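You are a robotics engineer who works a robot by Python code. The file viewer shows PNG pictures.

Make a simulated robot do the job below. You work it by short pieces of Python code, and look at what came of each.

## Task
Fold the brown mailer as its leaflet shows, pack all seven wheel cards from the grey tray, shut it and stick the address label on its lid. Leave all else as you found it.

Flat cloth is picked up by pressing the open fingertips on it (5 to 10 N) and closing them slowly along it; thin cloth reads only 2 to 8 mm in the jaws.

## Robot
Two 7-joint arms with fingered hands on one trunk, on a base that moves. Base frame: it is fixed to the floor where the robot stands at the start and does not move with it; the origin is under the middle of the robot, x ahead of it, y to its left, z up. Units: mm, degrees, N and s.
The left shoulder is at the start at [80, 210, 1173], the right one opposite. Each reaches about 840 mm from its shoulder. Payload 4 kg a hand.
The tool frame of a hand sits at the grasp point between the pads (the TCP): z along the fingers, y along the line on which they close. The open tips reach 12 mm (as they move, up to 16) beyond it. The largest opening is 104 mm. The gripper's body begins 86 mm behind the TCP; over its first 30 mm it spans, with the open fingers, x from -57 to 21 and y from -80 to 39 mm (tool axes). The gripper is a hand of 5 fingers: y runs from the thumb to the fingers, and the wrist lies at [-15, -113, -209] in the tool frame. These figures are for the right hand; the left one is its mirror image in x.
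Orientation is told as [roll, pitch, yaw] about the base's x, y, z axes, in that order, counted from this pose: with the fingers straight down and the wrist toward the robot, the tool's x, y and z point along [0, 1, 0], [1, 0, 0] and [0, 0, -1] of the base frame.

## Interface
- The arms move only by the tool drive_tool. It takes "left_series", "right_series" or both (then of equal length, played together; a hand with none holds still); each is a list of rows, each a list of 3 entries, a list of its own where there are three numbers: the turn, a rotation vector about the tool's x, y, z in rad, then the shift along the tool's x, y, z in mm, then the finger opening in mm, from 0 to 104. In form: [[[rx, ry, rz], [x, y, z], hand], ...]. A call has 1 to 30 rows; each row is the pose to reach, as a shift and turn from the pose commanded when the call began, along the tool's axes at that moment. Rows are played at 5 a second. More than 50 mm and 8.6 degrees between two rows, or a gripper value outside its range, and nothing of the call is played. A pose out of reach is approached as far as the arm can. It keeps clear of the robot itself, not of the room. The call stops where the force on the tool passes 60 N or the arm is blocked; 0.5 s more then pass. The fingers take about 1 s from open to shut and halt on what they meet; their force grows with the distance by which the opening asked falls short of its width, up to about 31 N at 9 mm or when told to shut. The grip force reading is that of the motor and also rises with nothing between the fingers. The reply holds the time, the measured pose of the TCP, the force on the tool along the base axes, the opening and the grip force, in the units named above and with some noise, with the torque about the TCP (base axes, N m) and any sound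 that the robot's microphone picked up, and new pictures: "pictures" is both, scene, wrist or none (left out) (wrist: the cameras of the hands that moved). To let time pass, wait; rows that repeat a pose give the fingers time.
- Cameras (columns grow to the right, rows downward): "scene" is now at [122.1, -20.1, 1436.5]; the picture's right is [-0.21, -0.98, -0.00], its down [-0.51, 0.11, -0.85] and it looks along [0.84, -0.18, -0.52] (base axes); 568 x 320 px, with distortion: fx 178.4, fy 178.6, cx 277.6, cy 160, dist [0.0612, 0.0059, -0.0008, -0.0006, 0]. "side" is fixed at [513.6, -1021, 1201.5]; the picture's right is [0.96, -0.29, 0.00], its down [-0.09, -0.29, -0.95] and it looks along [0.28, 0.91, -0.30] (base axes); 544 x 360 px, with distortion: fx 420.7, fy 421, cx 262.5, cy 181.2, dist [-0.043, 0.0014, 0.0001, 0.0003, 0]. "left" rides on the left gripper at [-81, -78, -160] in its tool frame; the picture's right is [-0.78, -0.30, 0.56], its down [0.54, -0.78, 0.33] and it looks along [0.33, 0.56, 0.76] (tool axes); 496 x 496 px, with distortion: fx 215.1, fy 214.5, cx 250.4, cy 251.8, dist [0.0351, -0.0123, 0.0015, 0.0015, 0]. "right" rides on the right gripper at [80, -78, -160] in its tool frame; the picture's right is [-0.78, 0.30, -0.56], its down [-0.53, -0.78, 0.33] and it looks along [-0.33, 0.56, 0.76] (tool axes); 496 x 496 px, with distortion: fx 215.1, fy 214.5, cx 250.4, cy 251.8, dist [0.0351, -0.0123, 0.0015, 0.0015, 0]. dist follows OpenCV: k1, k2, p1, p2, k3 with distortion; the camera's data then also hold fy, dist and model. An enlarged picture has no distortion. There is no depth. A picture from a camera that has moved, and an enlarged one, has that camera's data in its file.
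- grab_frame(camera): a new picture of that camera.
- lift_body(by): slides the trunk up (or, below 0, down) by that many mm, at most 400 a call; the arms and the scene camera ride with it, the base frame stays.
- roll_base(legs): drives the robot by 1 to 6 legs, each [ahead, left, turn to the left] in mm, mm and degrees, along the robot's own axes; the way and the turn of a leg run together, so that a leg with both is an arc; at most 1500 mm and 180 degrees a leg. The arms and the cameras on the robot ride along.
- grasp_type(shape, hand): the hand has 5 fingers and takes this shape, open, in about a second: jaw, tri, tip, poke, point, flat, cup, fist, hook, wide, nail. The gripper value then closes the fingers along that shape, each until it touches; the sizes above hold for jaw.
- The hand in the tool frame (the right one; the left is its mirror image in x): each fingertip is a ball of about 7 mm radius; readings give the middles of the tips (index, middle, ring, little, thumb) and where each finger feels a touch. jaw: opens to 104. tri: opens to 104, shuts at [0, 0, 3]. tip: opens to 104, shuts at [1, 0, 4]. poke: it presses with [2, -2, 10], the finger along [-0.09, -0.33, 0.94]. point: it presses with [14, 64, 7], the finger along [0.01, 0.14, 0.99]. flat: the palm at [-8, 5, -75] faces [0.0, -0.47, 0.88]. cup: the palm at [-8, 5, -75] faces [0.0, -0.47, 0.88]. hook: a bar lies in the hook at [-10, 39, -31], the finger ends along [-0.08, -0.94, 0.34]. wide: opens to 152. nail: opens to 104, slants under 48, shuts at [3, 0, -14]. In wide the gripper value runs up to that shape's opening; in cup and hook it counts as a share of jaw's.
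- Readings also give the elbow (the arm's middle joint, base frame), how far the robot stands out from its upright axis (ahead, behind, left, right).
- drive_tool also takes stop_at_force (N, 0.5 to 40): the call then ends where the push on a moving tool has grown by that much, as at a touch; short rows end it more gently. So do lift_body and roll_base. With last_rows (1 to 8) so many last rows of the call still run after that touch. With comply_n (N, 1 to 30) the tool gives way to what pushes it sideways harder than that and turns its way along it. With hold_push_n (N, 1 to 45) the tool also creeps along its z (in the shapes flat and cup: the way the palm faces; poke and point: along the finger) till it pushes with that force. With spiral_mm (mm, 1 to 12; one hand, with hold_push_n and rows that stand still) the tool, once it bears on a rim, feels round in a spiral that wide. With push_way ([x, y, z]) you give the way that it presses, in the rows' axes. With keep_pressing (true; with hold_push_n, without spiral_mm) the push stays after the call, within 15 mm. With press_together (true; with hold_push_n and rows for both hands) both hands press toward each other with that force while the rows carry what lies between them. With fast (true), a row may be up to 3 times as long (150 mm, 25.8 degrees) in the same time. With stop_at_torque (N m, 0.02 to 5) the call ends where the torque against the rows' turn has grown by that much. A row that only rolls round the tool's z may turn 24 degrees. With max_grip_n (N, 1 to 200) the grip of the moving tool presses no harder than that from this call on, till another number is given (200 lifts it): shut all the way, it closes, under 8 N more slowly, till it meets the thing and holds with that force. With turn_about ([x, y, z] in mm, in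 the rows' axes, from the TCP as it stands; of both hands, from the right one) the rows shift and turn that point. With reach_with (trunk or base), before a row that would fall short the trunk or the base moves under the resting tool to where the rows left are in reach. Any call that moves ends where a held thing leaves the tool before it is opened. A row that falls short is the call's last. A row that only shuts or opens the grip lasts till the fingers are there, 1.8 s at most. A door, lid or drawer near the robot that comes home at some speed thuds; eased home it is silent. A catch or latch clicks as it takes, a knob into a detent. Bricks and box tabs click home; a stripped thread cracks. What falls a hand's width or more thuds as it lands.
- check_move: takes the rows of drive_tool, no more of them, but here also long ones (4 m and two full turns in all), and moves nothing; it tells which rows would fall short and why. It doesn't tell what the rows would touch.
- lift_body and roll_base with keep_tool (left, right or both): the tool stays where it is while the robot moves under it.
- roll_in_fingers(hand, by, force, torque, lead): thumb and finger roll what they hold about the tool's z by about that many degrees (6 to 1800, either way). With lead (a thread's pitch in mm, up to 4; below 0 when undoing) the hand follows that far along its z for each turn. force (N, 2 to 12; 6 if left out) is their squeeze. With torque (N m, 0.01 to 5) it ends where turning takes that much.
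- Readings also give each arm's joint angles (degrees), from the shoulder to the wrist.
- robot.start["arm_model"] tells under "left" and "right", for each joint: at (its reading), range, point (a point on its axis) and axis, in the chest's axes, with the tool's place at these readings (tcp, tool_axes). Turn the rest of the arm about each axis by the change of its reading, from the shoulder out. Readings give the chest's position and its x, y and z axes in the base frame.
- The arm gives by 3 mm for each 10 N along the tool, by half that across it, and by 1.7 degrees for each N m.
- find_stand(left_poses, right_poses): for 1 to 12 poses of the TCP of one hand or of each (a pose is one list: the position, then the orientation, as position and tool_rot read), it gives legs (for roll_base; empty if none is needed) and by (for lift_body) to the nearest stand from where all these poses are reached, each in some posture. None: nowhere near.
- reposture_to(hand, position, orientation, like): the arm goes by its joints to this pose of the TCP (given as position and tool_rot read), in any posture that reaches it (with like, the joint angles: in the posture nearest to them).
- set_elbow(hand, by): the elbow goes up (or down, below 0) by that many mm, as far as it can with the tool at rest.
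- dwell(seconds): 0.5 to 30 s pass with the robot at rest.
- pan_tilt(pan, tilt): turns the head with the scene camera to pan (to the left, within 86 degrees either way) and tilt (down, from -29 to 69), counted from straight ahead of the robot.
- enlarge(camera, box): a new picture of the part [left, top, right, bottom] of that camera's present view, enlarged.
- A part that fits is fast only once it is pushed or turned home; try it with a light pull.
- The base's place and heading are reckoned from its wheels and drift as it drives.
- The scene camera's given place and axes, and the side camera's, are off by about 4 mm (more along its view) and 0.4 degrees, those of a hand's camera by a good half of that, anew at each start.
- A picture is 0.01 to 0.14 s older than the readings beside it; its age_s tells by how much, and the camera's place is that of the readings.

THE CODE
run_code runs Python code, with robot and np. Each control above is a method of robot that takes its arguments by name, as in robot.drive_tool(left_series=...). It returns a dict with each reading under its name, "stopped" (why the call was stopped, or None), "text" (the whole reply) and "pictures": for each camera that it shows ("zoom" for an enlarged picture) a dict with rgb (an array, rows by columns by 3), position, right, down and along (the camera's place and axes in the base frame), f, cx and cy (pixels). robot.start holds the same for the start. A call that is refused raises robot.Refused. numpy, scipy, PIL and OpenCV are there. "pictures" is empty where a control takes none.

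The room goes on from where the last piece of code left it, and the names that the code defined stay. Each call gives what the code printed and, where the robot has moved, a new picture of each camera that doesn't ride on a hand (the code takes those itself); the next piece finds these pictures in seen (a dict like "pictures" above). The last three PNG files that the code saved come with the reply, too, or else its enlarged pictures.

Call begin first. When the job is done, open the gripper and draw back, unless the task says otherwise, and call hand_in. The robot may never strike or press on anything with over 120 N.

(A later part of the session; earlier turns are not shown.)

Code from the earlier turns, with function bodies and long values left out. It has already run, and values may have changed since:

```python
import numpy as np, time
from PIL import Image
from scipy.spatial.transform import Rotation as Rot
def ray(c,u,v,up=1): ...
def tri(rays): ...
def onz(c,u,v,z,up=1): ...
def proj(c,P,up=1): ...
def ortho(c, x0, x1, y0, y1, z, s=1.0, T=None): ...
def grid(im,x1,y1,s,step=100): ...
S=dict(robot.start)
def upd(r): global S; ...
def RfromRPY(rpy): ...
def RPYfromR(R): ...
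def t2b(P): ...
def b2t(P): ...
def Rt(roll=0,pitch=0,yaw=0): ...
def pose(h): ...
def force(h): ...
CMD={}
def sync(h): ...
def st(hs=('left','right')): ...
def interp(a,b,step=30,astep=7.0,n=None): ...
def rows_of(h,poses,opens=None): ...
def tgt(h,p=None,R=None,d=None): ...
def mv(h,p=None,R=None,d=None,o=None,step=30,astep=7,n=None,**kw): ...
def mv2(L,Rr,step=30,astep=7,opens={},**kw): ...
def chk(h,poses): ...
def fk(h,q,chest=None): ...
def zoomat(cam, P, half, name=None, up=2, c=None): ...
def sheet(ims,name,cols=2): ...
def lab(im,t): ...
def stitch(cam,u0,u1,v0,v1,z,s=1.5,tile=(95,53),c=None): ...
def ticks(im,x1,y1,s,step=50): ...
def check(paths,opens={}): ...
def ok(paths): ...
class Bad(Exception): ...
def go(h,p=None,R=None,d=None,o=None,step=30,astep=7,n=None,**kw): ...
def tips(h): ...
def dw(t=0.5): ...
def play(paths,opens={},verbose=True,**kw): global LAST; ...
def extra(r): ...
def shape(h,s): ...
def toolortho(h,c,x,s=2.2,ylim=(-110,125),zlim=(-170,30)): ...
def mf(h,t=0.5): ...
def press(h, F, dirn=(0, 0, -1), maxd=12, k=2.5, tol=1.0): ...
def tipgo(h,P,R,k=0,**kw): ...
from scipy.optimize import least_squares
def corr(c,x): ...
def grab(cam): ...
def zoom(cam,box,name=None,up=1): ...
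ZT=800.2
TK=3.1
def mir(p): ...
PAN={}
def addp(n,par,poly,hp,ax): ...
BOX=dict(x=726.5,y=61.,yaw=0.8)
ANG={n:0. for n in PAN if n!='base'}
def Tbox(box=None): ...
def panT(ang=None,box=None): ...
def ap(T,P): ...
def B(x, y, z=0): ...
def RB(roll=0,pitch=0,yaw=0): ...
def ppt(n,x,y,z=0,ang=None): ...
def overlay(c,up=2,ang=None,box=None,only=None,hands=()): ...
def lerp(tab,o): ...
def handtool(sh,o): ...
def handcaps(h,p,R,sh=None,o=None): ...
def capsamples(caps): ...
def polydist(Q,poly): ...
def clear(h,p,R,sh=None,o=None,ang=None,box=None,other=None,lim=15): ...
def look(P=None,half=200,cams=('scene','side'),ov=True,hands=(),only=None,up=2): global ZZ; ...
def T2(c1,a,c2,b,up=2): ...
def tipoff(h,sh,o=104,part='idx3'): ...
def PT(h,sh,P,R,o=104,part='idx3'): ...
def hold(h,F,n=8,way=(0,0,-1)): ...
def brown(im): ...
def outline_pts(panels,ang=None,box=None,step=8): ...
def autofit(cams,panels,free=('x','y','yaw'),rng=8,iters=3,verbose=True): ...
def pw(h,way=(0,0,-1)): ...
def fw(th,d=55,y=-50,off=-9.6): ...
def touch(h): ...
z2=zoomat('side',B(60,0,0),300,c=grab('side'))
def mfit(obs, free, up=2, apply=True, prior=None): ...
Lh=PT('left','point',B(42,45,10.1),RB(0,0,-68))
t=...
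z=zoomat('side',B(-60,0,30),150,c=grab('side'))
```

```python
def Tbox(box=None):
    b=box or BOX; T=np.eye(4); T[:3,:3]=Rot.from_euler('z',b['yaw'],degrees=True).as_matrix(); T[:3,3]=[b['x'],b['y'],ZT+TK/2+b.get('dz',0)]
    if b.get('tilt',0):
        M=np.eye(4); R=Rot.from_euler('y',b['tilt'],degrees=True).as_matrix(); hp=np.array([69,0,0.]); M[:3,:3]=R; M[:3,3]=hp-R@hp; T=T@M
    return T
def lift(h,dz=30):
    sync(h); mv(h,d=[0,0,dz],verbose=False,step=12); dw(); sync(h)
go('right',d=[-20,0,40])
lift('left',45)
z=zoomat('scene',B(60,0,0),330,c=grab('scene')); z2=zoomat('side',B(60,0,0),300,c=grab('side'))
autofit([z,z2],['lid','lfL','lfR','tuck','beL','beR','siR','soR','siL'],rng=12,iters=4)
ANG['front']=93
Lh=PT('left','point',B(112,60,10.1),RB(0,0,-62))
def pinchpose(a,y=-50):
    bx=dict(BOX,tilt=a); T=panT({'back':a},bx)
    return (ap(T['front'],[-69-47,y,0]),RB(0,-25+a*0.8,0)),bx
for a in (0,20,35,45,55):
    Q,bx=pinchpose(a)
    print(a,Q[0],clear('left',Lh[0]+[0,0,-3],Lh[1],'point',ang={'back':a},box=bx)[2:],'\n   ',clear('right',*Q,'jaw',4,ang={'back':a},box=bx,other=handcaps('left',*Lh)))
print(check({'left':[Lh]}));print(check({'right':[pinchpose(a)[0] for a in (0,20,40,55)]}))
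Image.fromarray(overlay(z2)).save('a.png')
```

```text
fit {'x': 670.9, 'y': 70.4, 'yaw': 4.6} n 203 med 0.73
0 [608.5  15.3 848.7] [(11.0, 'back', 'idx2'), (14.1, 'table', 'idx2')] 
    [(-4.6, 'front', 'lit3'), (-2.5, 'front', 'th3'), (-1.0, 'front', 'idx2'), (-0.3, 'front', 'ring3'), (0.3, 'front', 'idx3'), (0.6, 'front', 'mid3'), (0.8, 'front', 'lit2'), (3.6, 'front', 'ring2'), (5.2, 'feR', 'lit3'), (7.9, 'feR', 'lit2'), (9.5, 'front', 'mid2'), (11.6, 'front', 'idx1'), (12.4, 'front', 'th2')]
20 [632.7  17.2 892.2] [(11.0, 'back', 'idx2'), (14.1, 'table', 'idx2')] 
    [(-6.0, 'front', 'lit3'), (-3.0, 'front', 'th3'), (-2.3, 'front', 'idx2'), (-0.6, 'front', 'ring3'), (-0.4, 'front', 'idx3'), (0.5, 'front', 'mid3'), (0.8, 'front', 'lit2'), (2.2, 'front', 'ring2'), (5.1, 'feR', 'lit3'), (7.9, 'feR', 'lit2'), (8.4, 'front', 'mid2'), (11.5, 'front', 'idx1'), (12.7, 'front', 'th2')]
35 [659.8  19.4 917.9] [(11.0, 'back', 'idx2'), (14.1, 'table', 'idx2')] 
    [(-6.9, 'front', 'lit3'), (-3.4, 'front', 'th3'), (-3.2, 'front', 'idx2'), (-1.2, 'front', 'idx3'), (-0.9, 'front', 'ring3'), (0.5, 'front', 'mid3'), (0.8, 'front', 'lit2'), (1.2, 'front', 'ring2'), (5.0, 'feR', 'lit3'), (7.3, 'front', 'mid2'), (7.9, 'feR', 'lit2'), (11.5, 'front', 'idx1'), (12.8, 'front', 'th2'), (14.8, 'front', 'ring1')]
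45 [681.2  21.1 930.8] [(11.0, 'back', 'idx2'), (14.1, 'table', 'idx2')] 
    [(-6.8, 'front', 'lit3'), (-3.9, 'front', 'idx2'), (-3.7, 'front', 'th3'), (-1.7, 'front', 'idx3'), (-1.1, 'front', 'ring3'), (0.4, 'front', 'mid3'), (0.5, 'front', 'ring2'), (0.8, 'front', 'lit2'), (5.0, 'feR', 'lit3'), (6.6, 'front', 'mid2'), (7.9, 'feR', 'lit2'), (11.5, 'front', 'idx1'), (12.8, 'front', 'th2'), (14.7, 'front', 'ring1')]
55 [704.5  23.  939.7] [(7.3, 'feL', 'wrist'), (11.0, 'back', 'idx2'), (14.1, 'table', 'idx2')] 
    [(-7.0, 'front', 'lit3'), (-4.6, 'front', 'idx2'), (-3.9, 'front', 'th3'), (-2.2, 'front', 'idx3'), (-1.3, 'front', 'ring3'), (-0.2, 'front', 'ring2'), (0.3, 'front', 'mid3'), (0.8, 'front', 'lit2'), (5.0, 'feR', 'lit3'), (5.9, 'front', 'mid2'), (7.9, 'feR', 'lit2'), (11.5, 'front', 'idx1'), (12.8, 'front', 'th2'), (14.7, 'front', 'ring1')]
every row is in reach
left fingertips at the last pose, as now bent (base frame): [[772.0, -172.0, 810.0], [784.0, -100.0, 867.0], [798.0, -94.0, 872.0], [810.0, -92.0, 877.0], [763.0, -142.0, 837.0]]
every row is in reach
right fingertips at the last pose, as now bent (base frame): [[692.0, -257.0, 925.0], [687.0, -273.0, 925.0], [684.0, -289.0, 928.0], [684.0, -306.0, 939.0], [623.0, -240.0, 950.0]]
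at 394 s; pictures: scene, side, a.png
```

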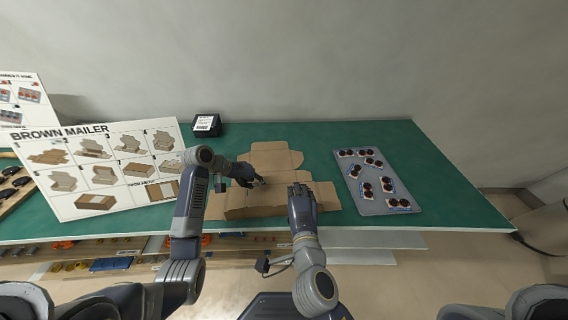

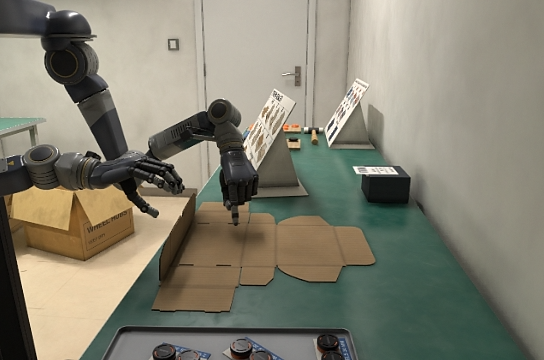

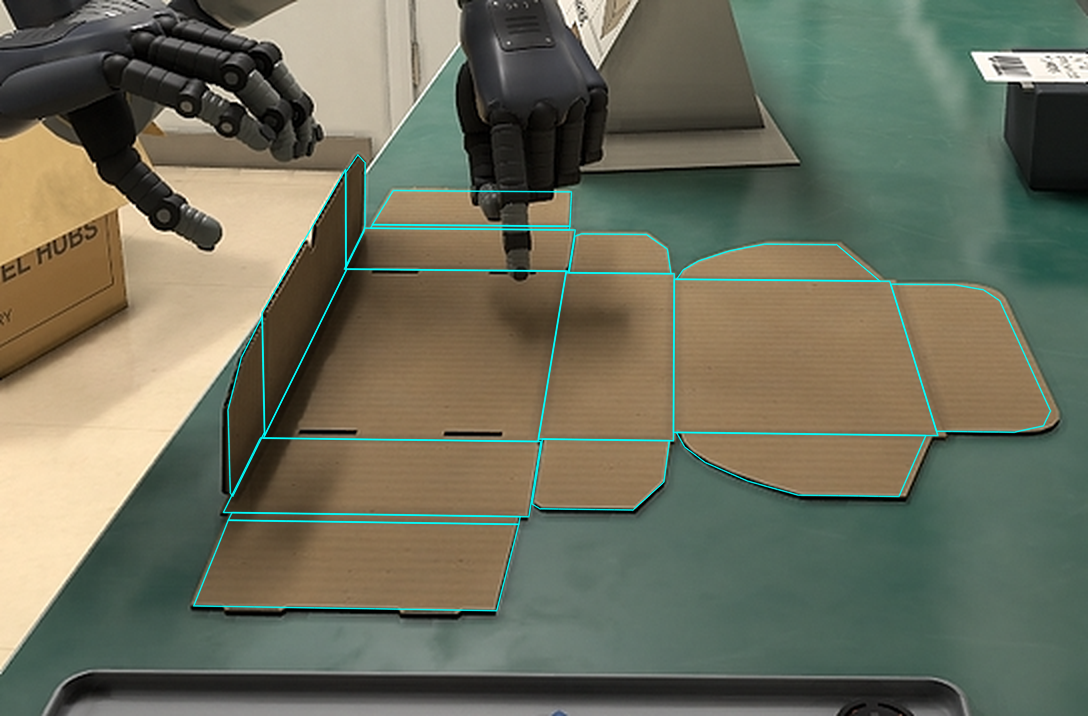

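```python
Lh=PT('left','point',B(100,55,10.1),RB(0,0,-62))
go('left',Lh[0]+[0,0,35],Lh[1])
go('left',Lh[0]+[0,0,6],Lh[1])
go('left',Lh[0]+[0,0,-5],step=2,stop_at_force=2)
hold('left',15)
def pinchpose(a,y=-35):
    bx=dict(BOX,tilt=a); T=panT({'back':a},bx)
    R=RB(0,-15+a*0.6,0)
    return (ap(T['front'],[-69-52,y,0])-R@np.array([0,0,3.]),R),bx
Q,_=pinchpose(0)
go('right',d=[0,0,25])
shape('right','tri')
go('right',Q[0]+[0,0,45],Q[1],o=50)
go('right',Q[0],step=8,stop_at_force=3)
r=mv('right',o=0,n=1,max_grip_n=12)
dw(); st(); print(touch('right'),S['right_fingertips'])
look(B(-30,0,40),170,cams=('side',))
```

```text
stopped in row 6 (left hand) : the force on the tool changed by as much as was asked; the commanded p
  hold left [-3.7  2.7 13.7] [768.3 133.9 806.2]
L p [746.2 193.6 803.5] rpy [ -0.2  -2.3 -57.3] F [-1.5  1.2 13.1] w 96.1 gf 0.0 point q [ 11  29  -7  78  37 -86 -57] elb [414. 286. 902.]
R p [607.4  29.8 855.5] rpy [ -0.1 -15.1   4.6] F [-0.6 -0.3 -0.2] w 0.0 gf 12.0 tri q [ 17  -5 -60 119 -34 -73  33] elb [ 246. -166.  878.]
['idx', 'mid', 'thumb'] [[9.8, 2.1, 4.6], [-8.0, 3.8, 2.8], [-25.1, -6.6, -64.2], [-36.3, -7.1, -69.1], [0.7, -9.7, 1.9]]
at 408 s; pictures: scene, side, a.png
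```

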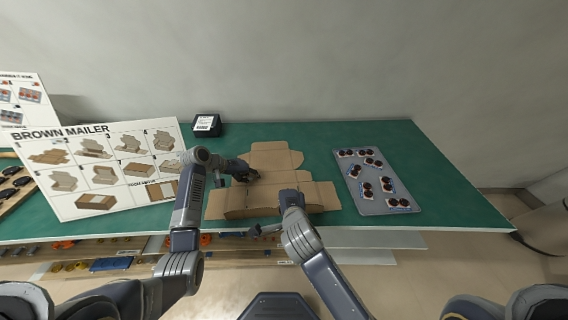

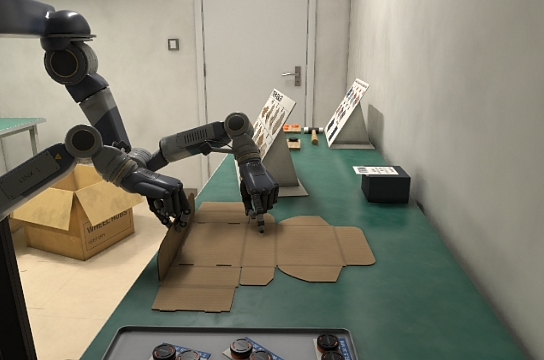

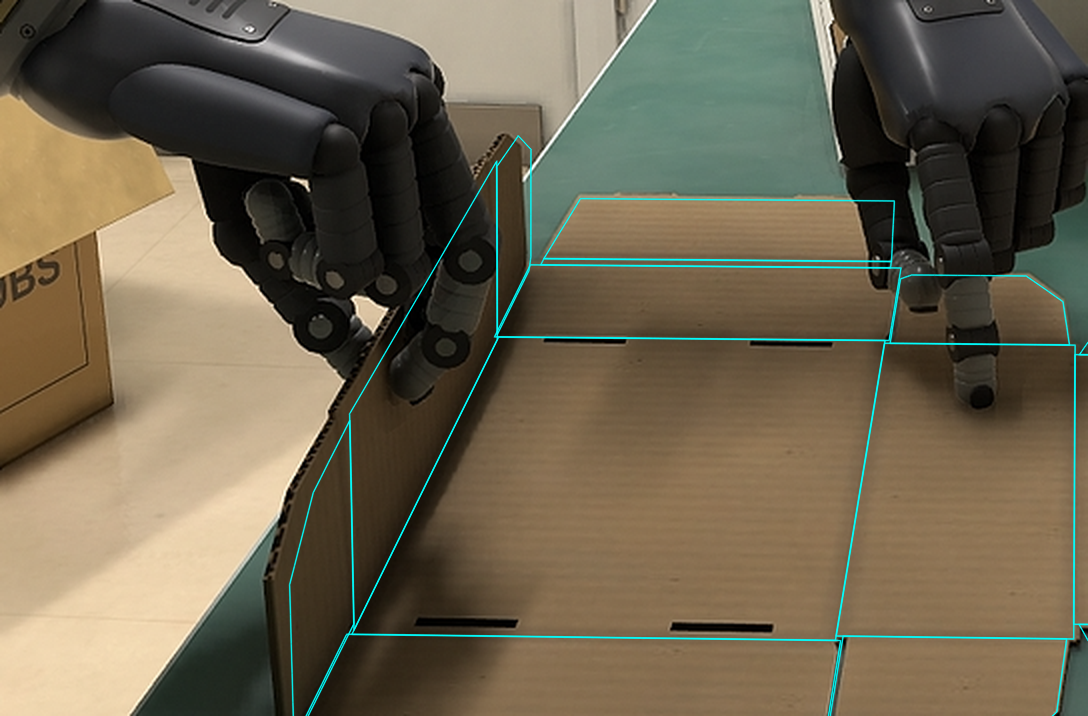

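```python
for a in (8,16,24,32,40,47):
    Q,bx=pinchpose(a)
    go('right',Q[0],Q[1],step=6)
    print(a,force('right'),touch('right'),force('left'))
    if np.linalg.norm(force('right'))>9: break
z=zoomat('side',B(20,0,60),200,c=grab('side')); Image.fromarray(overlay(z,ang={'back':a},box=bx)).save('a.png')
```

```text
8 [-0.5 -1.7 -1.7] ['idx', 'mid', 'thumb'] [-1.3  2.3 14.4]
16 [-1.2 -1.6 -1.2] ['idx', 'mid', 'thumb'] [-2.2  1.7 15.7]
24 [-2.7 -2.2 -1.2] ['idx', 'mid', 'thumb'] [-0.8  2.4 13.6]
32 [-3.3 -4.  -0.4] ['idx', 'mid', 'thumb'] [-1.1  0.6 12.9]
40 [-4.4 -3.2  1. ] ['idx', 'mid', 'thumb'] [ 0.7  1.4 13.8]
47 [-4.2 -2.1  2.4] ['idx', 'mid', 'thumb'] [ 1.8  0.8 13.8]
at 416 s; pictures: scene, side, a.png
```

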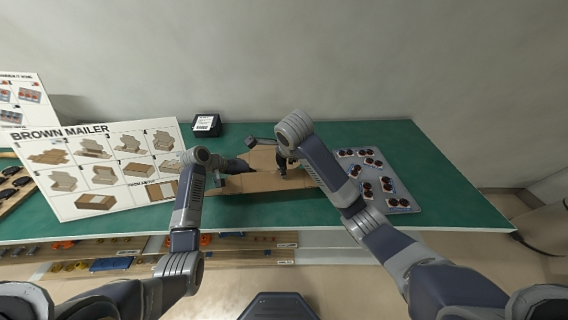

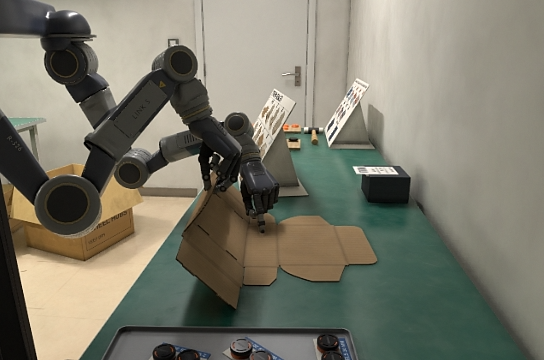

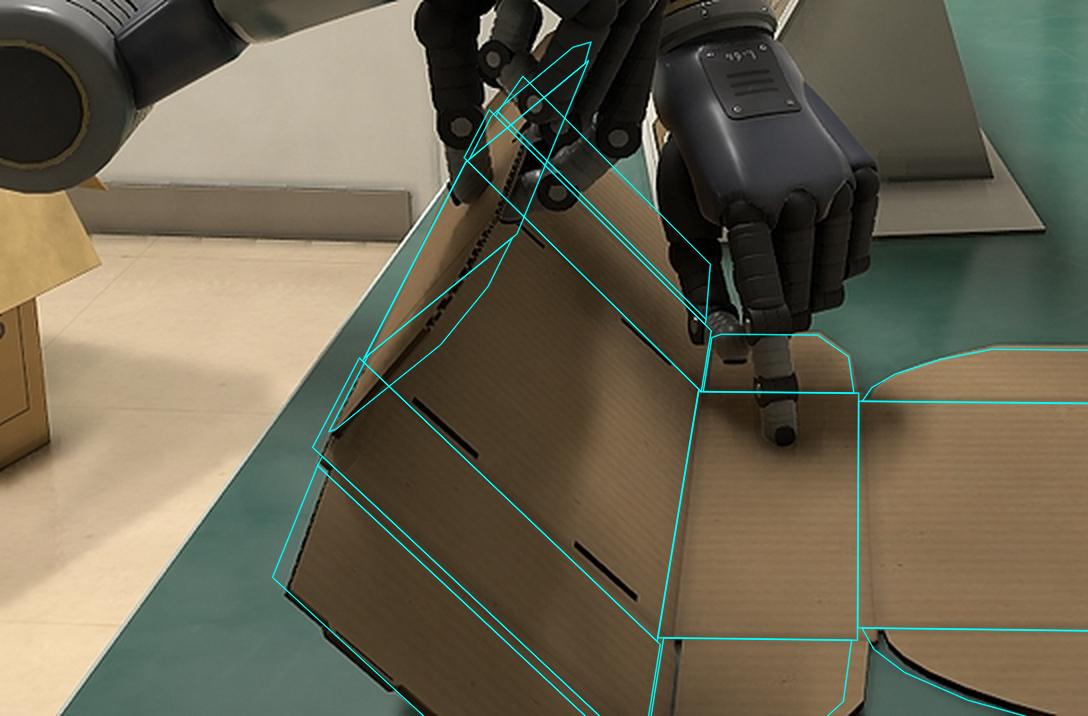

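```python
for a in (40,33):
    Q,bx=pinchpose(a); go('right',Q[0],Q[1],step=6)
print(force('right'),force('left'))
lift('left',40)
go('left',d=[-10,25,70],step=15)
st(['left'])
for a in (24,16,8,1):
    Q,bx=pinchpose(a); go('right',Q[0],Q[1],step=6)
    print(a,force('right'),touch('right'),force('left'))
ANG['back']=28
look(B(60,0,50),260)
```

```text
[-1.7 -3.5  0.8] [ 1.   0.8 15.4]
L p [736.1 216.3 907. ] rpy [ -0.1  -0.2 -57.1] F [-0.2 -0.4 -0.3] w 0.1 gf 0.1 point q [  13   38   -6   88   38 -104  -48] elb [454. 300. 927.]
24 [-0.2  0.2 -1. ] ['idx', 'mid', 'thumb'] [ 0.8  0.6 -0.2]
16 [0.5 0.5 0.6] ['idx', 'mid', 'thumb'] [ 0.2 -0.1 -0.1]
8 [-0.9  0.3  1.1] ['idx', 'mid', 'thumb'] [ 0.1 -0.2  0. ]
1 [ 0.2 -0.1  0.9] ['idx', 'mid', 'thumb'] [ 0.1  0.6 -0.1]
at 427 s; pictures: scene, side, a.png, b.png
```

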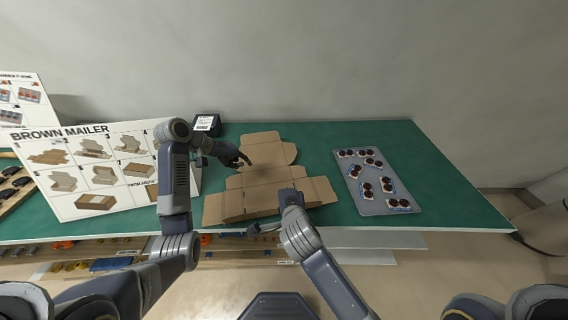

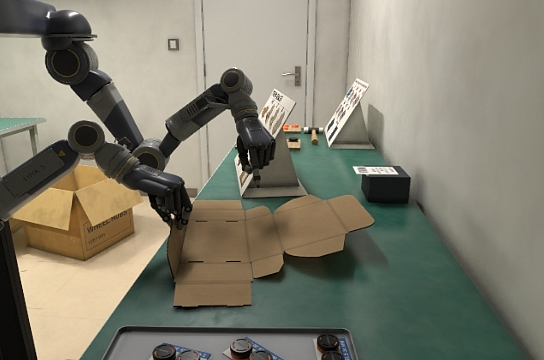

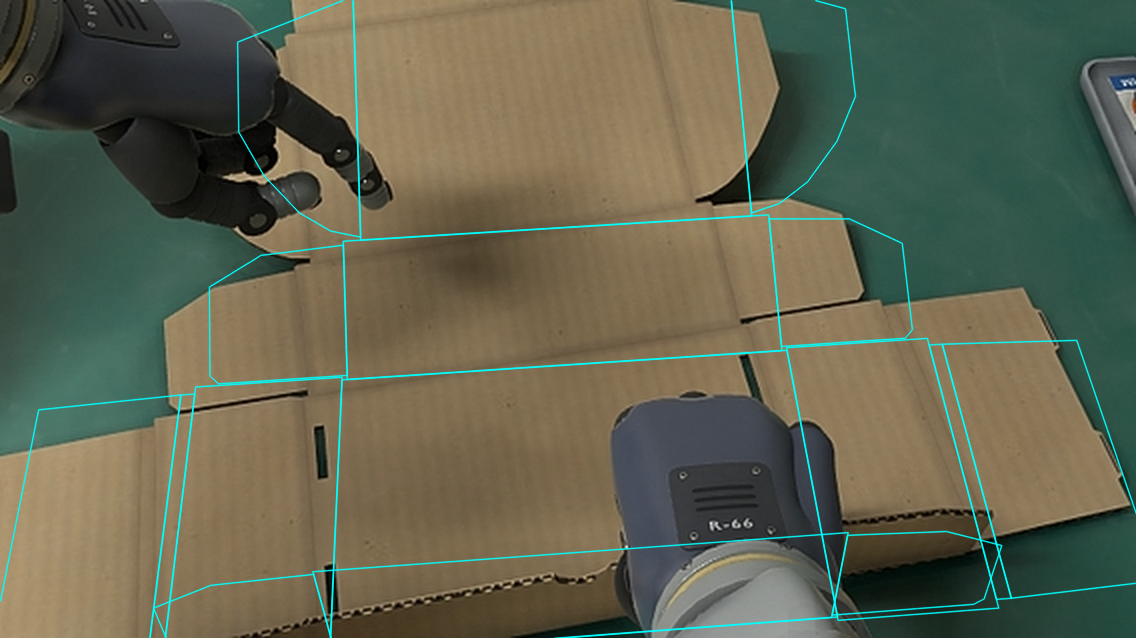

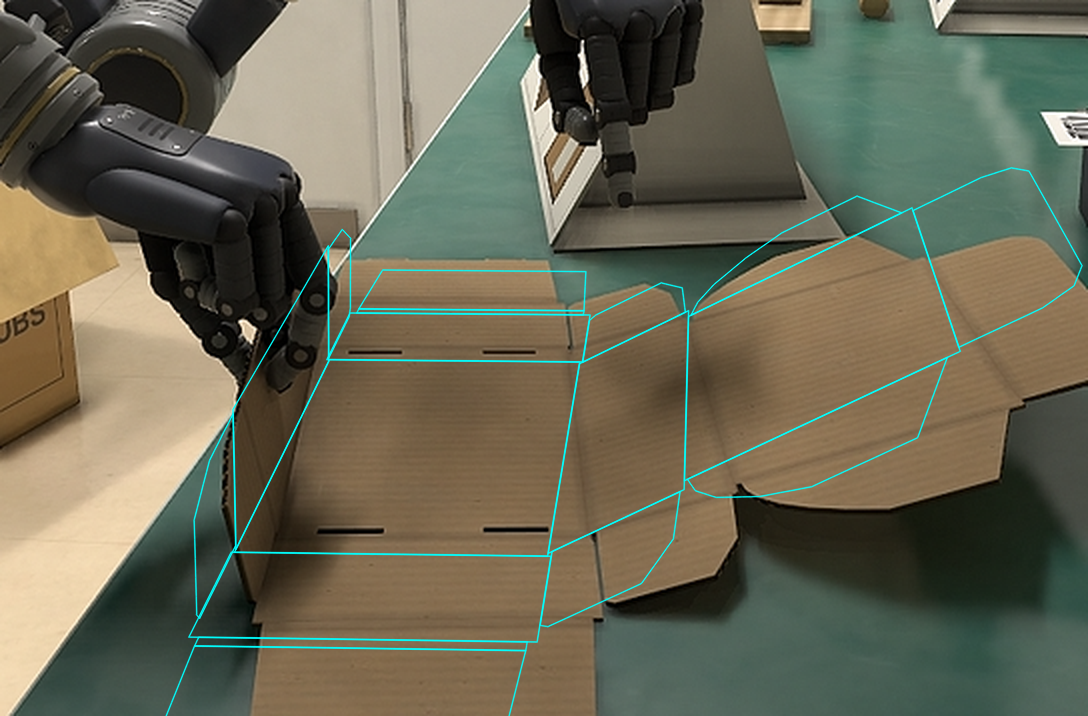

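```python
c,s=ZZ['scene'],ZZ['side']
mfit([(c,(307,392),'base',(70,106)),(c,(742,321),'base',(70,-106)),(c,(1024,289),'siR',(63.5,-249.5)),(c,(1130,507),'siR',(-63.5,-249.5)),(c,(713,203),'back',(136.5,-105)),(c,(296,266),'back',(136.5,105)),
      (c,(758,14),'lfR',(243,-155)),(s,(594,536),'base',(70,-106)),(s,(1024,403),'lid',(270,-96.5)),(s,(1000,478),'lfR',(243,-155)),(s,(738,487),'back',(136.5,-105))],['x','y','yaw','back','lid'])
def carry(h,newbox,dz=2,step=8):
    # move the hand so that the held box goes to newbox
    T0=Tbox(); T1=Tbox(newbox); D=T1@np.linalg.inv(T0); p,R=CMD[h]
    go(h,ap(D,p)+[0,0,dz],D[:3,:3]@R,step=step,astep=2)
    BOX.update(newbox)
carry('right',dict(x=680,y=45,yaw=-1.))
print(force('right'))
go('right',d=[0,0,-3],step=2)
print(force('right'))
look(B(60,0,50),290)
```

```text
fit {'x': 676.5, 'y': 79.5, 'yaw': 11.3, 'back': 15.8, 'lid': -1.6} res [ 1.6 -0.4  0.2 -0.4 -1.  -2.  -1.3 -0.2 -0.9 -1.7  1.1 -1.5 -0.3  0.2 -0.2 -0.4 -2.6  0.5 -2.1  0.3 -1.   1.7]
[ 0.9 -0.3  0.1]
[-0.7  0.   0.4]
at 429 s; pictures: scene, side, a.png, b.png
```

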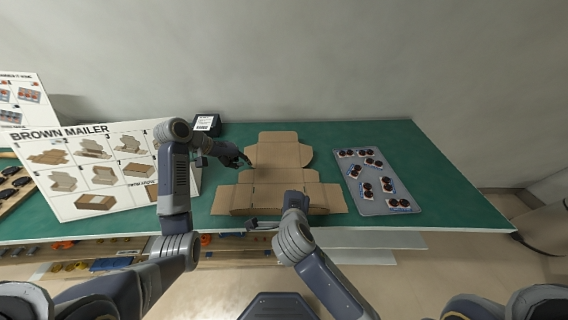

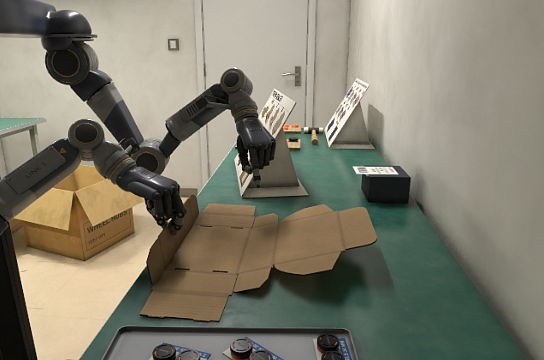

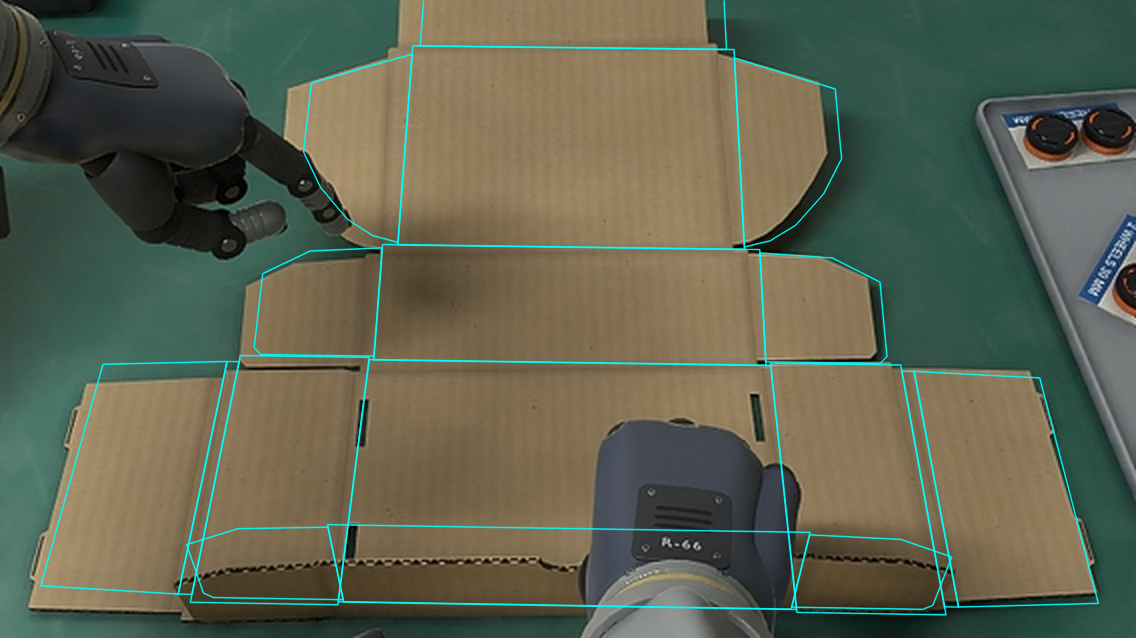

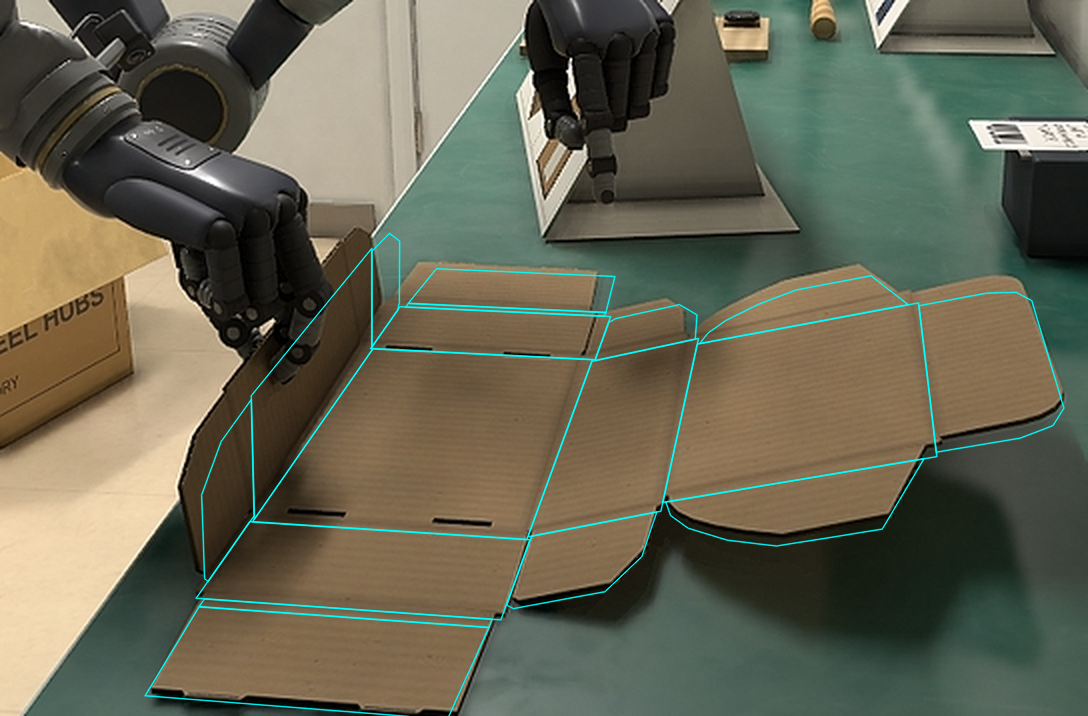

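```python
c,s=ZZ['scene'],ZZ['side']
mfit([(c,(358,368),'base',(70,106)),(c,(86,383),'siL',(63.5,249.5)),(c,(1030,371),'siR',(63.5,-249.5)),(c,(1097,597),'siR',(-63.5,-249.5)),(c,(30,608),'siL',(-63.5,249.5)),
      (c,(820,87),'lfR',(243,-155)),(c,(288,89),'lfL',(243,155)),(s,(886,515),'lfR',(243,-155)),(s,(151,688),'siR',(-63.5,-249.5)),(s,(180,485),'feR',(-118,-170))],['x','y','yaw','back','front'])
ANG['lid']=0
for (x,y,pit,yaw) in [(-30,85,-10,-85),(-30,85,-20,-90),(-25,75,-15,-90),(-35,95,-15,-95),(-30,130,-10,-90)]:
    Lh=PT('left','point',B(x,y,10.1),RB(0,pit,yaw))
    print((x,y,pit,yaw),[c for c in clear('left',Lh[0]+[0,0,-3],Lh[1],'point',ang={'back':132,'lid':-10,'front':88}) if c[1] not in('base','table')], check({'left':[Lh]})[:60])
```

```text
fit {'x': 675.6, 'y': 48.8, 'yaw': 0.6, 'back': 16.2, 'front': 80.6} res [ 0.8  0.6  0.6 -0.7 -1.3  1.2 -2.3  0.3 -0.1  0.1 -1.7 -0.5  1.9  0.7 -1.5 -0.4  0.7  1.9  0.4  3.4]
(-30, 85, -10, -85) [(-14.0, 'lfL', 'palm'), (-9.0, 'lfL', 'ring1'), (-3.6, 'beL', 'lit1'), (-2.6, 'beL', 'lit2'), (2.0, 'lfL', 'mid1'), (7.4, 'beL', 'lit3'), (8.2, 'lfL', 'lit1'), (8.4, 'beL', 'ring1'), (12.3, 'soL', 'th2'), (12.4, 'beL', 'ring2'), (14.3, 'soL', 'th3'), (14.4, 'soL', 'mid2'), (14.9, 'soL', 'idx3')] every row is in reach
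left fingertips at the last pose, as n
(-30, 85, -20, -90) [(-7.8, 'beL', 'lit1'), (-0.1, 'beL', 'lit2'), (0.1, 'lfL', 'ring1'), (0.3, 'lfL', 'palm'), (1.5, 'soL', 'th2'), (3.2, 'soL', 'mid2'), (3.3, 'lfL', 'mid1'), (3.5, 'soL', 'th3'), (4.2, 'soL', 'mid3'), (4.5, 'beL', 'ring1'), (5.4, 'beL', 'lit3'), (10.4, 'soL', 'ring2'), (11.4, 'soL', 'ring3'), (11.5, 'spL', 'th2'), (12.2, 'soL', 'mid1'), (13.1, 'soL', 'idx2'), (13.5, 'soL', 'idx3'), (13.9, 'siL', 'th2'), (14.3, 'beL', 'ring2')] every row is in reach
left fingertips at the last pose, as n
(-25, 75, -15, -90) [(-12.2, 'lfL', 'palm'), (-9.0, 'beL', 'lit1'), (-7.8, 'lfL', 'ring1'), (-7.1, 'beL', 'lit2'), (-4.0, 'beL', 'lit3'), (-3.3, 'lfL', 'mid1'), (-1.0, 'beL', 'ring1'), (6.9, 'soL', 'th2'), (7.5, 'beL', 'ring3'), (8.0, 'beL', 'ring2'), (8.6, 'back', 'ring1'), (8.9, 'soL', 'mid2'), (8.9, 'soL', 'th3'), (9.9, 'soL', 'mid3'), (10.3, 'lfL', 'lit1'), (11.8, 'lfL', 'idx1'), (12.6, 'back', 'ring2'), (15.0, 'lfL', 'ring2')] every row is in reach
left fingertips at the last pose, as n
(-35, 95, -15, -95) [(-7.6, 'beL', 'lit1'), (-3.1, 'beL', 'lit2'), (-2.4, 'lfL', 'ring1'), (-2.1, 'lfL', 'palm'), (1.7, 'lfL', 'mid1'), (2.7, 'beL', 'lit3'), (5.8, 'beL', 'ring1'), (5.8, 'soL', 'idx3'), (6.9, 'soL', 'th2'), (8.9, 'soL', 'mid2'), (8.9, 'soL', 'th3'), (9.9, 'soL', 'idx2'), (9.9, 'soL', 'mid3'), (12.8, 'beL', 'ring2'), (14.5, 'spL', 'th2'), (14.6, 'beL', 'ring3')] every row is in reach
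left fingertips at the last pose, as n
(-30, 130, -10, -90) [(-3.0, 'soL', 'idx3'), (8.8, 'beL', 'lit1'), (9.8, 'beL', 'lit2'), (10.0, 'soL', 'idx2'), (12.3, 'siL', 'th2'), (13.4, 'spL', 'th2'), (13.6, 'beL', 'ring1'), (14.3, 'siL', 'th3'), (14.4, 'siL', 'mid2'), (14.6, 'beL', 'ring2'), (14.8, 'spL', 'th3')] every row is in reach
left fingertips at the last pose, as n
at 429 s; pictures: scene, side
```

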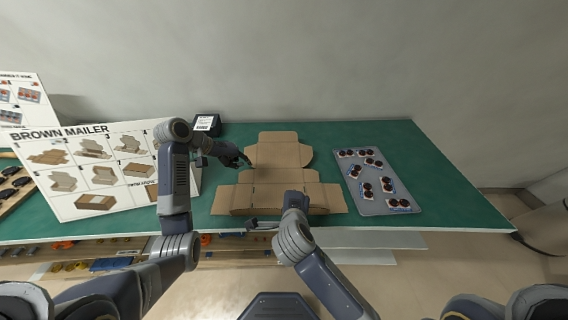

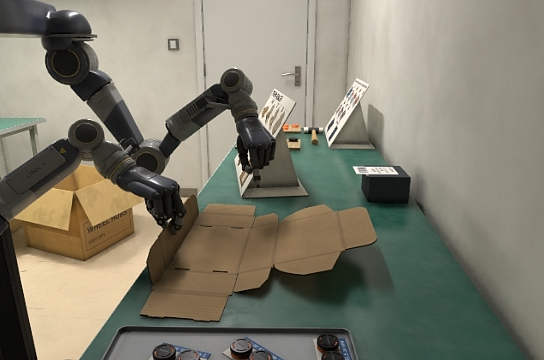

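```python
def mind(h,p,R,sh,o,panels,ang=None,box=None,side=None):
    P,r,nm=capsamples(handcaps(h,p,R,sh,o)); T=panT(ang,box); best=(1e9,None,None,None)
    for n in panels:
        Q=(P-T[n][:3,3])@T[n][:3,:3]
        d=np.hypot(polydist(Q[:,:2],PAN[n]['poly']),np.maximum(np.abs(Q[:,2])-TK/2,0))-r; i=d.argmin()
        if d[i]<best[0]: best=(d[i],n,str(nm[i]),Q[i])
    return best
def contact(h,sh,o,P,R,dirn,panels,ang=None,part='idx3',back=30,box=None):
    # from 'back' mm before P, go along dirn until the hand meets one of the panels
    p=PT(h,sh,P,R,o,part)[0]-dirn*back
    for i in range(40):
        d,n,nm,Q=mind(h,p,R,sh,o,panels,ang,box)
        if d<0.15: break
        p=p+dirn*min(d,10)
    return (p,R),(n,nm,Q.round())
def bw(th):
    ang={'back':th,'lid':-4,'lfR':4}
    T=panT(ang)['lid']; n=T[:3,2]
    P=ap(T,[200,-118,-9]); R=RB(0,np.interp(th,[16,60],[-14,-22]),np.interp(th,[16,80],[72,92]))
    return contact('right','flat',104,P,R,n,['lid','lfR','back','beR'],ang)
Lh=PT('left','point',B(-15,60,10.1),RB(0,-3,-72))
print([c for c in clear('left',Lh[0]+[0,0,-3],Lh[1],'point',ang={'back':100,'lid':-5,'front':88}) if c[1] not in('base','table')])
print(clear('left',*Lh,'point',other=handcaps('right',*pose('right'),o=4))[:5])
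for th in (14,25,40,60,80,100,120,135):
    Q,c=bw(th); print(th,Q[0],c,[x for x in clear('right',*Q,'flat',ang={'back':th,'lid':-4},other=handcaps('left',*Lh),lim=8) if x[1] not in('lid','lfR')])
Q=bw(14)[0]; Qa=(Q[0]+[0,0,-8],Q[1]); Qb=(Qa[0]+[-15,-55,12],Q[1])
print(clear('right',*Qa,'flat'),clear('right',*Qb,'flat'))
print(check({'right':[(Qb[0]+[-60,0,100],RB(0,-14,30)),(Qb[0]+[0,0,60],Qb[1]),Qb,Qa]+[bw(t)[0] for t in (25,40,60,80,100,120,135)]}))
```

```text
[]
[(-0.0, 'base', 'idx3'), (3.1, 'table', 'idx3'), (13.7, 'base', 'idx2')]
14 [ 864.3 -154.7  755. ] ('lfR', 'idx1', array([ 194., -159.,  -10.])) [(-8.4, 'table', 'mid3'), (-7.3, 'table', 'ring3'), (-6.0, 'table', 'idx3'), (-1.3, 'table', 'mid2'), (-0.6, 'table', 'ring2'), (0.1, 'table', 'idx2'), (1.2, 'table', 'lit3'), (4.1, 'tray', 'th1'), (7.0, 'table', 'lit2'), (7.3, 'table', 'th3')]
25 [ 866.1 -154.   779.5] ('lfR', 'idx1', array([ 199., -160.,   -9.])) [(21.8, 'tray', 'th1')]
40 [ 859.9 -152.3  811.6] ('lfR', 'idx1', array([ 206., -157.,  -10.])) []
60 [ 833.8 -148.9  847.1] ('lfR', 'idx1', array([ 212., -158.,  -10.])) []
80 [ 795.9 -148.2  870.1] ('lfR', 'idx3', array([ 200., -117.,   -9.])) []
100 [ 750.6 -148.6  874.1] ('lfR', 'idx3', array([ 200., -117.,   -9.])) []
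120 [ 706.7 -149.1  862.4] ('lfR', 'idx3', array([ 200., -117.,   -9.])) []
135 [ 677.9 -149.4  844.1] ('lfR', 'idx3', array([ 200., -117.,   -9.])) []
[(-16.4, 'table', 'mid3'), (-15.3, 'table', 'ring3'), (-14.0, 'table', 'idx3'), (-9.3, 'table', 'mid2'), (-8.6, 'table', 'ring2'), (-7.9, 'table', 'idx2'), (-6.8, 'table', 'lit3'), (-1.0, 'table', 'lit2'), (-0.7, 'table', 'th3'), (0.5, 'tray', 'th1'), (1.8, 'table', 'th2'), (3.8, 'table', 'idx1'), (5.0, 'table', 'mid1'), (5.2, 'table', 'ring1'), (8.2, 'table', 'th1'), (8.4, 'table', 'lit1'), (11.6, 'lfR', 'idx1'), (14.3, 'lfR', 'idx2'), (14.9, 'lfR', 'mid1')] [(-4.6, 'tray', 'th1'), (-4.4, 'table', 'mid3'), (-3.3, 'table', 'ring3'), (-2.0, 'table', 'idx3'), (2.7, 'table', 'mid2'), (3.4, 'table', 'ring2'), (4.1, 'table', 'idx2'), (5.2, 'table', 'lit3'), (11.0, 'table', 'lit2'), (11.3, 'table', 'th3'), (13.8, 'table', 'th2')]
right hand would fall short: row 3, 4, 5, 6 (row 3: joint 4 at its end (1 is at the shoulder); short by 40.0 mm and 0.0 degrees; another posture of the arm reaches the last pose; with reach_with the robot looks for a place from which the rows are in reach)
right fingertips at the last pose, as now bent (base frame): [[561.0, -394.0, 841.0], [577.0, -397.0, 842.0], [581.0, -435.0, 904.0], [591.0, -442.0, 908.0], [565.0, -407.0, 839.0]]
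at 429 s; pictures: scene, side
```

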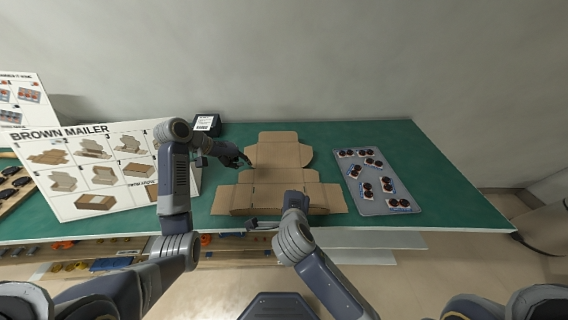

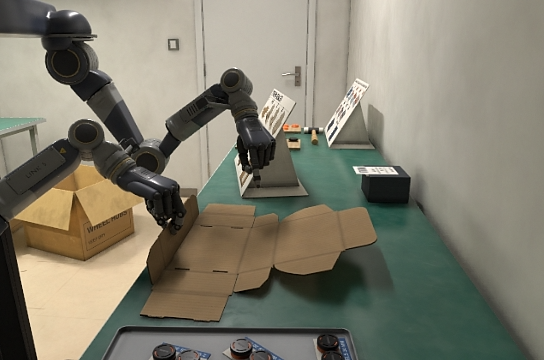

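```python
r=upd(robot.roll_base(legs=[[45,0,0]],keep_tool='both')); extra(r); print(r['stopped'],b2t([*S['robot x, y, heading'][:2],0]),S['robot x, y, heading'][2]); dw(); sync('left'); sync('right')
Lh=PT('left','point',B(-15,60,10.1),RB(0,-3,-72))
go('left',Lh[0]+[0,0,95],Lh[1])
go('left',Lh[0]+[0,0,6],Lh[1],step=15)
go('left',Lh[0]+[0,0,-5],step=2,stop_at_force=2)
hold('left',16)
mv('right',o=50,n=1)
go('right',d=[0,0,60],step=15)
go('right',d=[0,-120,40])
shape('right','flat')
st()
look(B(60,0,50),290)
```

```text
None [254.   50.5   0. ] -22.8
     stopped in row 6 (left hand) : the force on the tool changed by as much as was asked; the commanded p
  hold left [-3.2  3.2 15.6] [662.5 109.2 808.2]
CHECK: right hand would fall short: row 5 (row 5: the arm would meet the robot's body; short by 26.0 mm and 0.0 degrees; the last pose is in reach with the trunk moved by 50.0 mm; with reach_with the robot looks for a place from which the rows are in reach)
right fingertips at the last pose, as now bent (base frame): [[546.0, -341.0, 961.0], [536.0, -356.0, 961.0], [483.0, -343.0, 1010.0], [475.0, -352.0, 1015.0], [486.0, -317.0, 946.0]]
Traceback (most recent call last):
  File "code45", line 10, in <module>
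    go('right',d=[0,-120,40])
    ~~^^^^^^^^^^^^^^^^^^^^^^^
  File "code12", line 19, in go
    if not ok({h:path}): raise Bad('unreachable')
                         ^^^^^^^^^^^^^^^^^^^^^^^^
Bad: unreachable
at 442 s; pictures: scene, side
```

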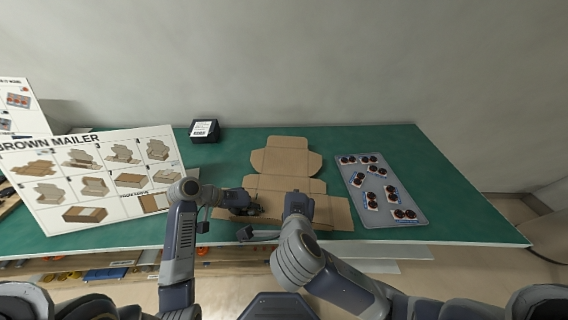

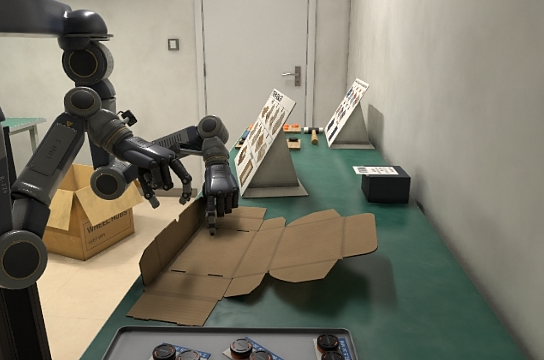

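```python
go('right',[690,-170,940],Rt(0,-20,25))
shape('right','flat')
BOX.update(yaw=-7,y=45,x=672)
z=zoomat('scene',B(70,0,20),300,c=grab('scene')); z2=zoomat('side',B(60,0,0),300,c=grab('side'))
autofit([z,z2],['lid','lfL','lfR','tuck','beL','beR','siR','soR','siL'],free=('x','y','yaw','back'),rng=14,iters=5)
look(B(60,0,50),290)
st()
```

```text
fit {'x': 680.4, 'y': 38.4, 'yaw': -5.5, 'back': 16.7} n 154 med 0.45
L p [655.  171.5 801.7] rpy [  0.   -5.2 -71.4] F [-1.4 -0.1 15.8] w 0.0 gf 0.1 point q [ 14   8  -7 102  43 -98 -68] elb [354. 266. 875.]
R p [ 691.8 -171.3  940.1] rpy [  0.1 -19.9  25.1] F [0.5 0.4 0. ] w 95.8 gf 0.0 flat q [ 51  10 -27 125  43 -87 -31] elb [ 348. -193.  876.]
at 445 s; pictures: scene, side, a.png, b.png
```

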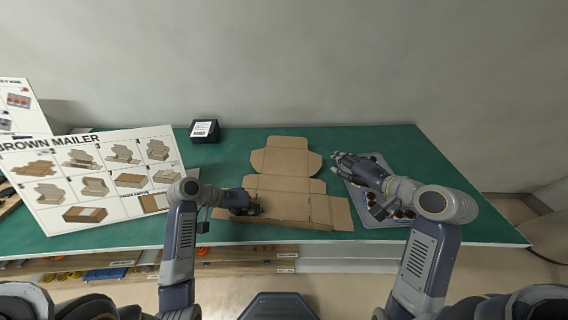

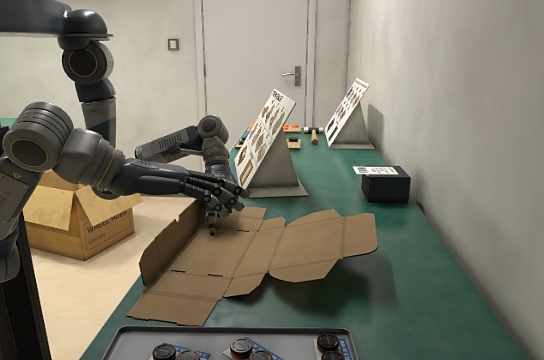

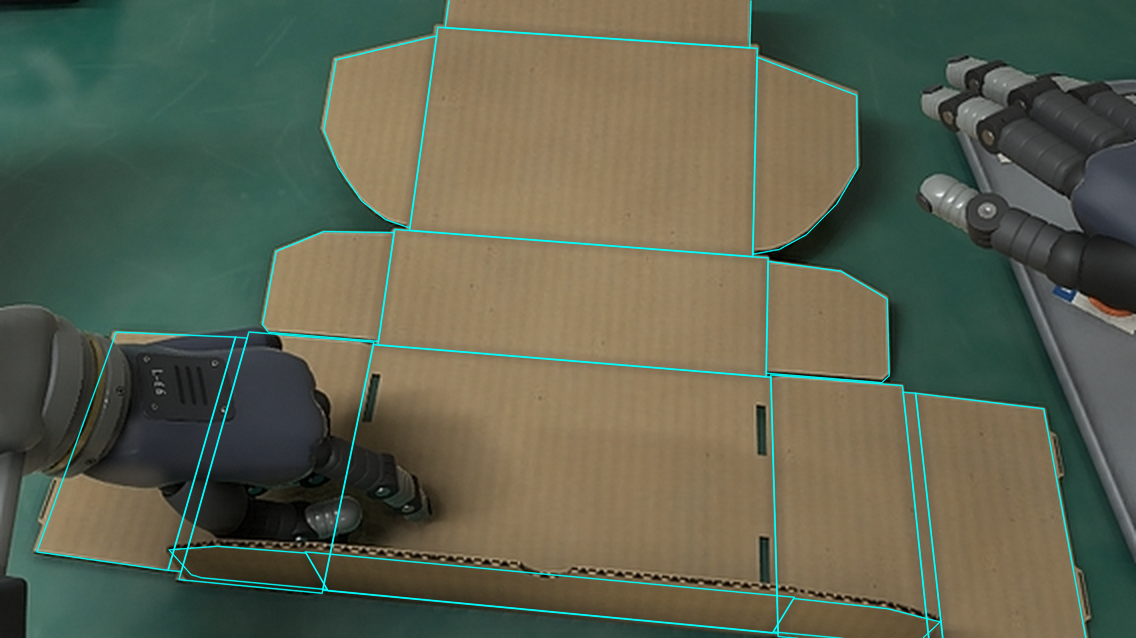

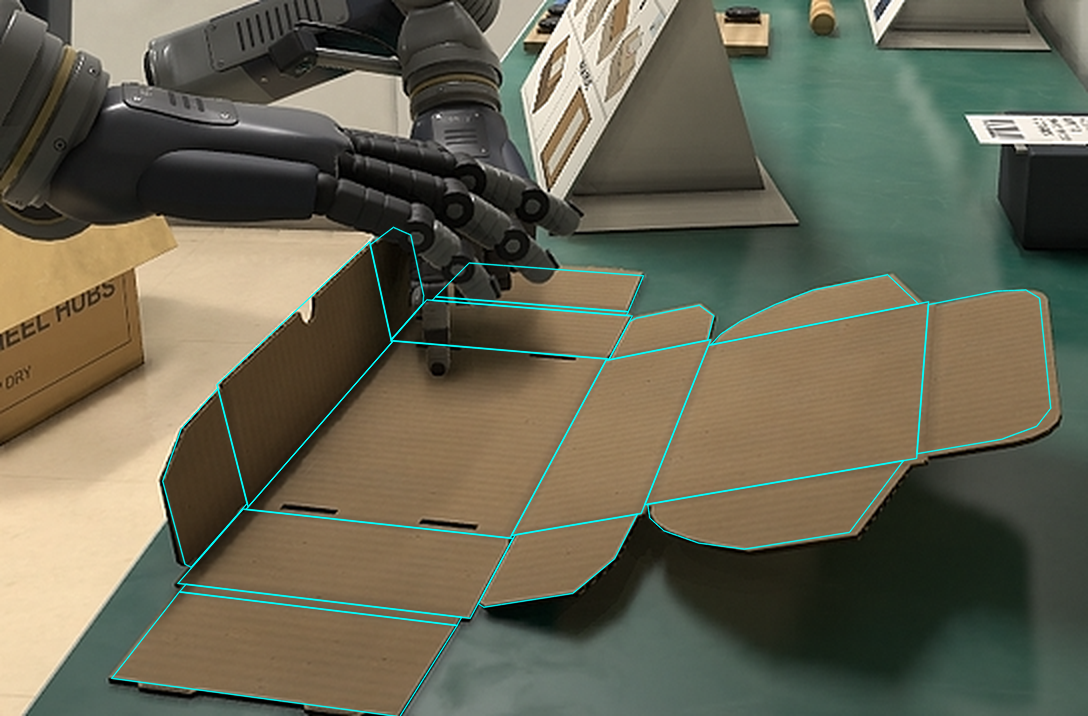

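```python
def bw(th):
    ang={'back':th,'lid':-4,'lfR':4}
    T=panT(ang)['lid']; n=T[:3,2]
    P=ap(T,[np.interp(th,[20,70],[213,200]),np.interp(th,[20,50],[-126,-118]),-9]); R=RB(0,np.interp(th,[16,60],[-20,-26]),np.interp(th,[16,80],[76,94]))
    return contact('right','flat',104,P,R,n,['lid','lfR','back','beR'],ang)
oc=handcaps('left',*pose('left'))
for th in (19,25,40,60,80,100,120,135):
    Q,c=bw(th); print(th,Q[0],c,[x for x in clear('right',*Q,'flat',ang={'back':th,'lid':-4},other=oc,lim=8) if x[1] not in('lid','lfR')])
Qa=bw(19)[0]; Qb=(Qa[0]+[-12,-42,9],Qa[1])
print(clear('right',*Qa,'flat',lim=8),clear('right',*Qb,'flat',lim=8))
print(check({'right':[(Qb[0]+[0,0,80],Qb[1]),Qb,Qa]+[bw(t)[0] for t in (25,40,60,80,100,120,135)]}))
```

```text
19 [ 864.1 -189.3  770.4] ('lfR', 'idx2', array([ 211., -157.,   -9.])) [(4.4, 'tray', 'th1')]
25 [ 862.2 -187.1  783.9] ('lfR', 'idx2', array([ 212., -156.,   -9.])) [(17.3, 'tray', 'th1')]
40 [ 850.2 -180.   814.4] ('lfR', 'idx2', array([ 213., -157.,   -9.])) []
60 [ 819.3 -170.7  845.8] ('lfR', 'idx1', array([ 213., -159.,  -10.])) []
80 [ 781.9 -165.8  864.7] ('lfR', 'idx3', array([ 200., -117.,   -9.])) []
100 [ 736.8 -161.4  868.6] ('lfR', 'idx3', array([ 200., -117.,   -9.])) []
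120 [ 693.1 -157.2  856.9] ('lfR', 'idx3', array([ 200., -117.,   -9.])) []
135 [ 664.4 -154.4  838.6] ('lfR', 'idx3', array([ 200., -117.,   -9.])) []
[(-3.8, 'lfR', 'idx2'), (-1.4, 'lfR', 'mid2'), (-1.0, 'lfR', 'mid1'), (2.0, 'lfR', 'idx1'), (3.2, 'lfR', 'idx3'), (4.4, 'tray', 'th1')] [(7.9, 'lfR', 'idx3'), (12.7, 'tray', 'lit2')]
every row is in reach
right fingertips at the last pose, as now bent (base frame): [[573.0, -327.0, 900.0], [599.0, -326.0, 900.0], [614.0, -346.0, 893.0], [623.0, -379.0, 893.0], [523.0, -356.0, 903.0]]
at 445 s; pictures: scene, side
```

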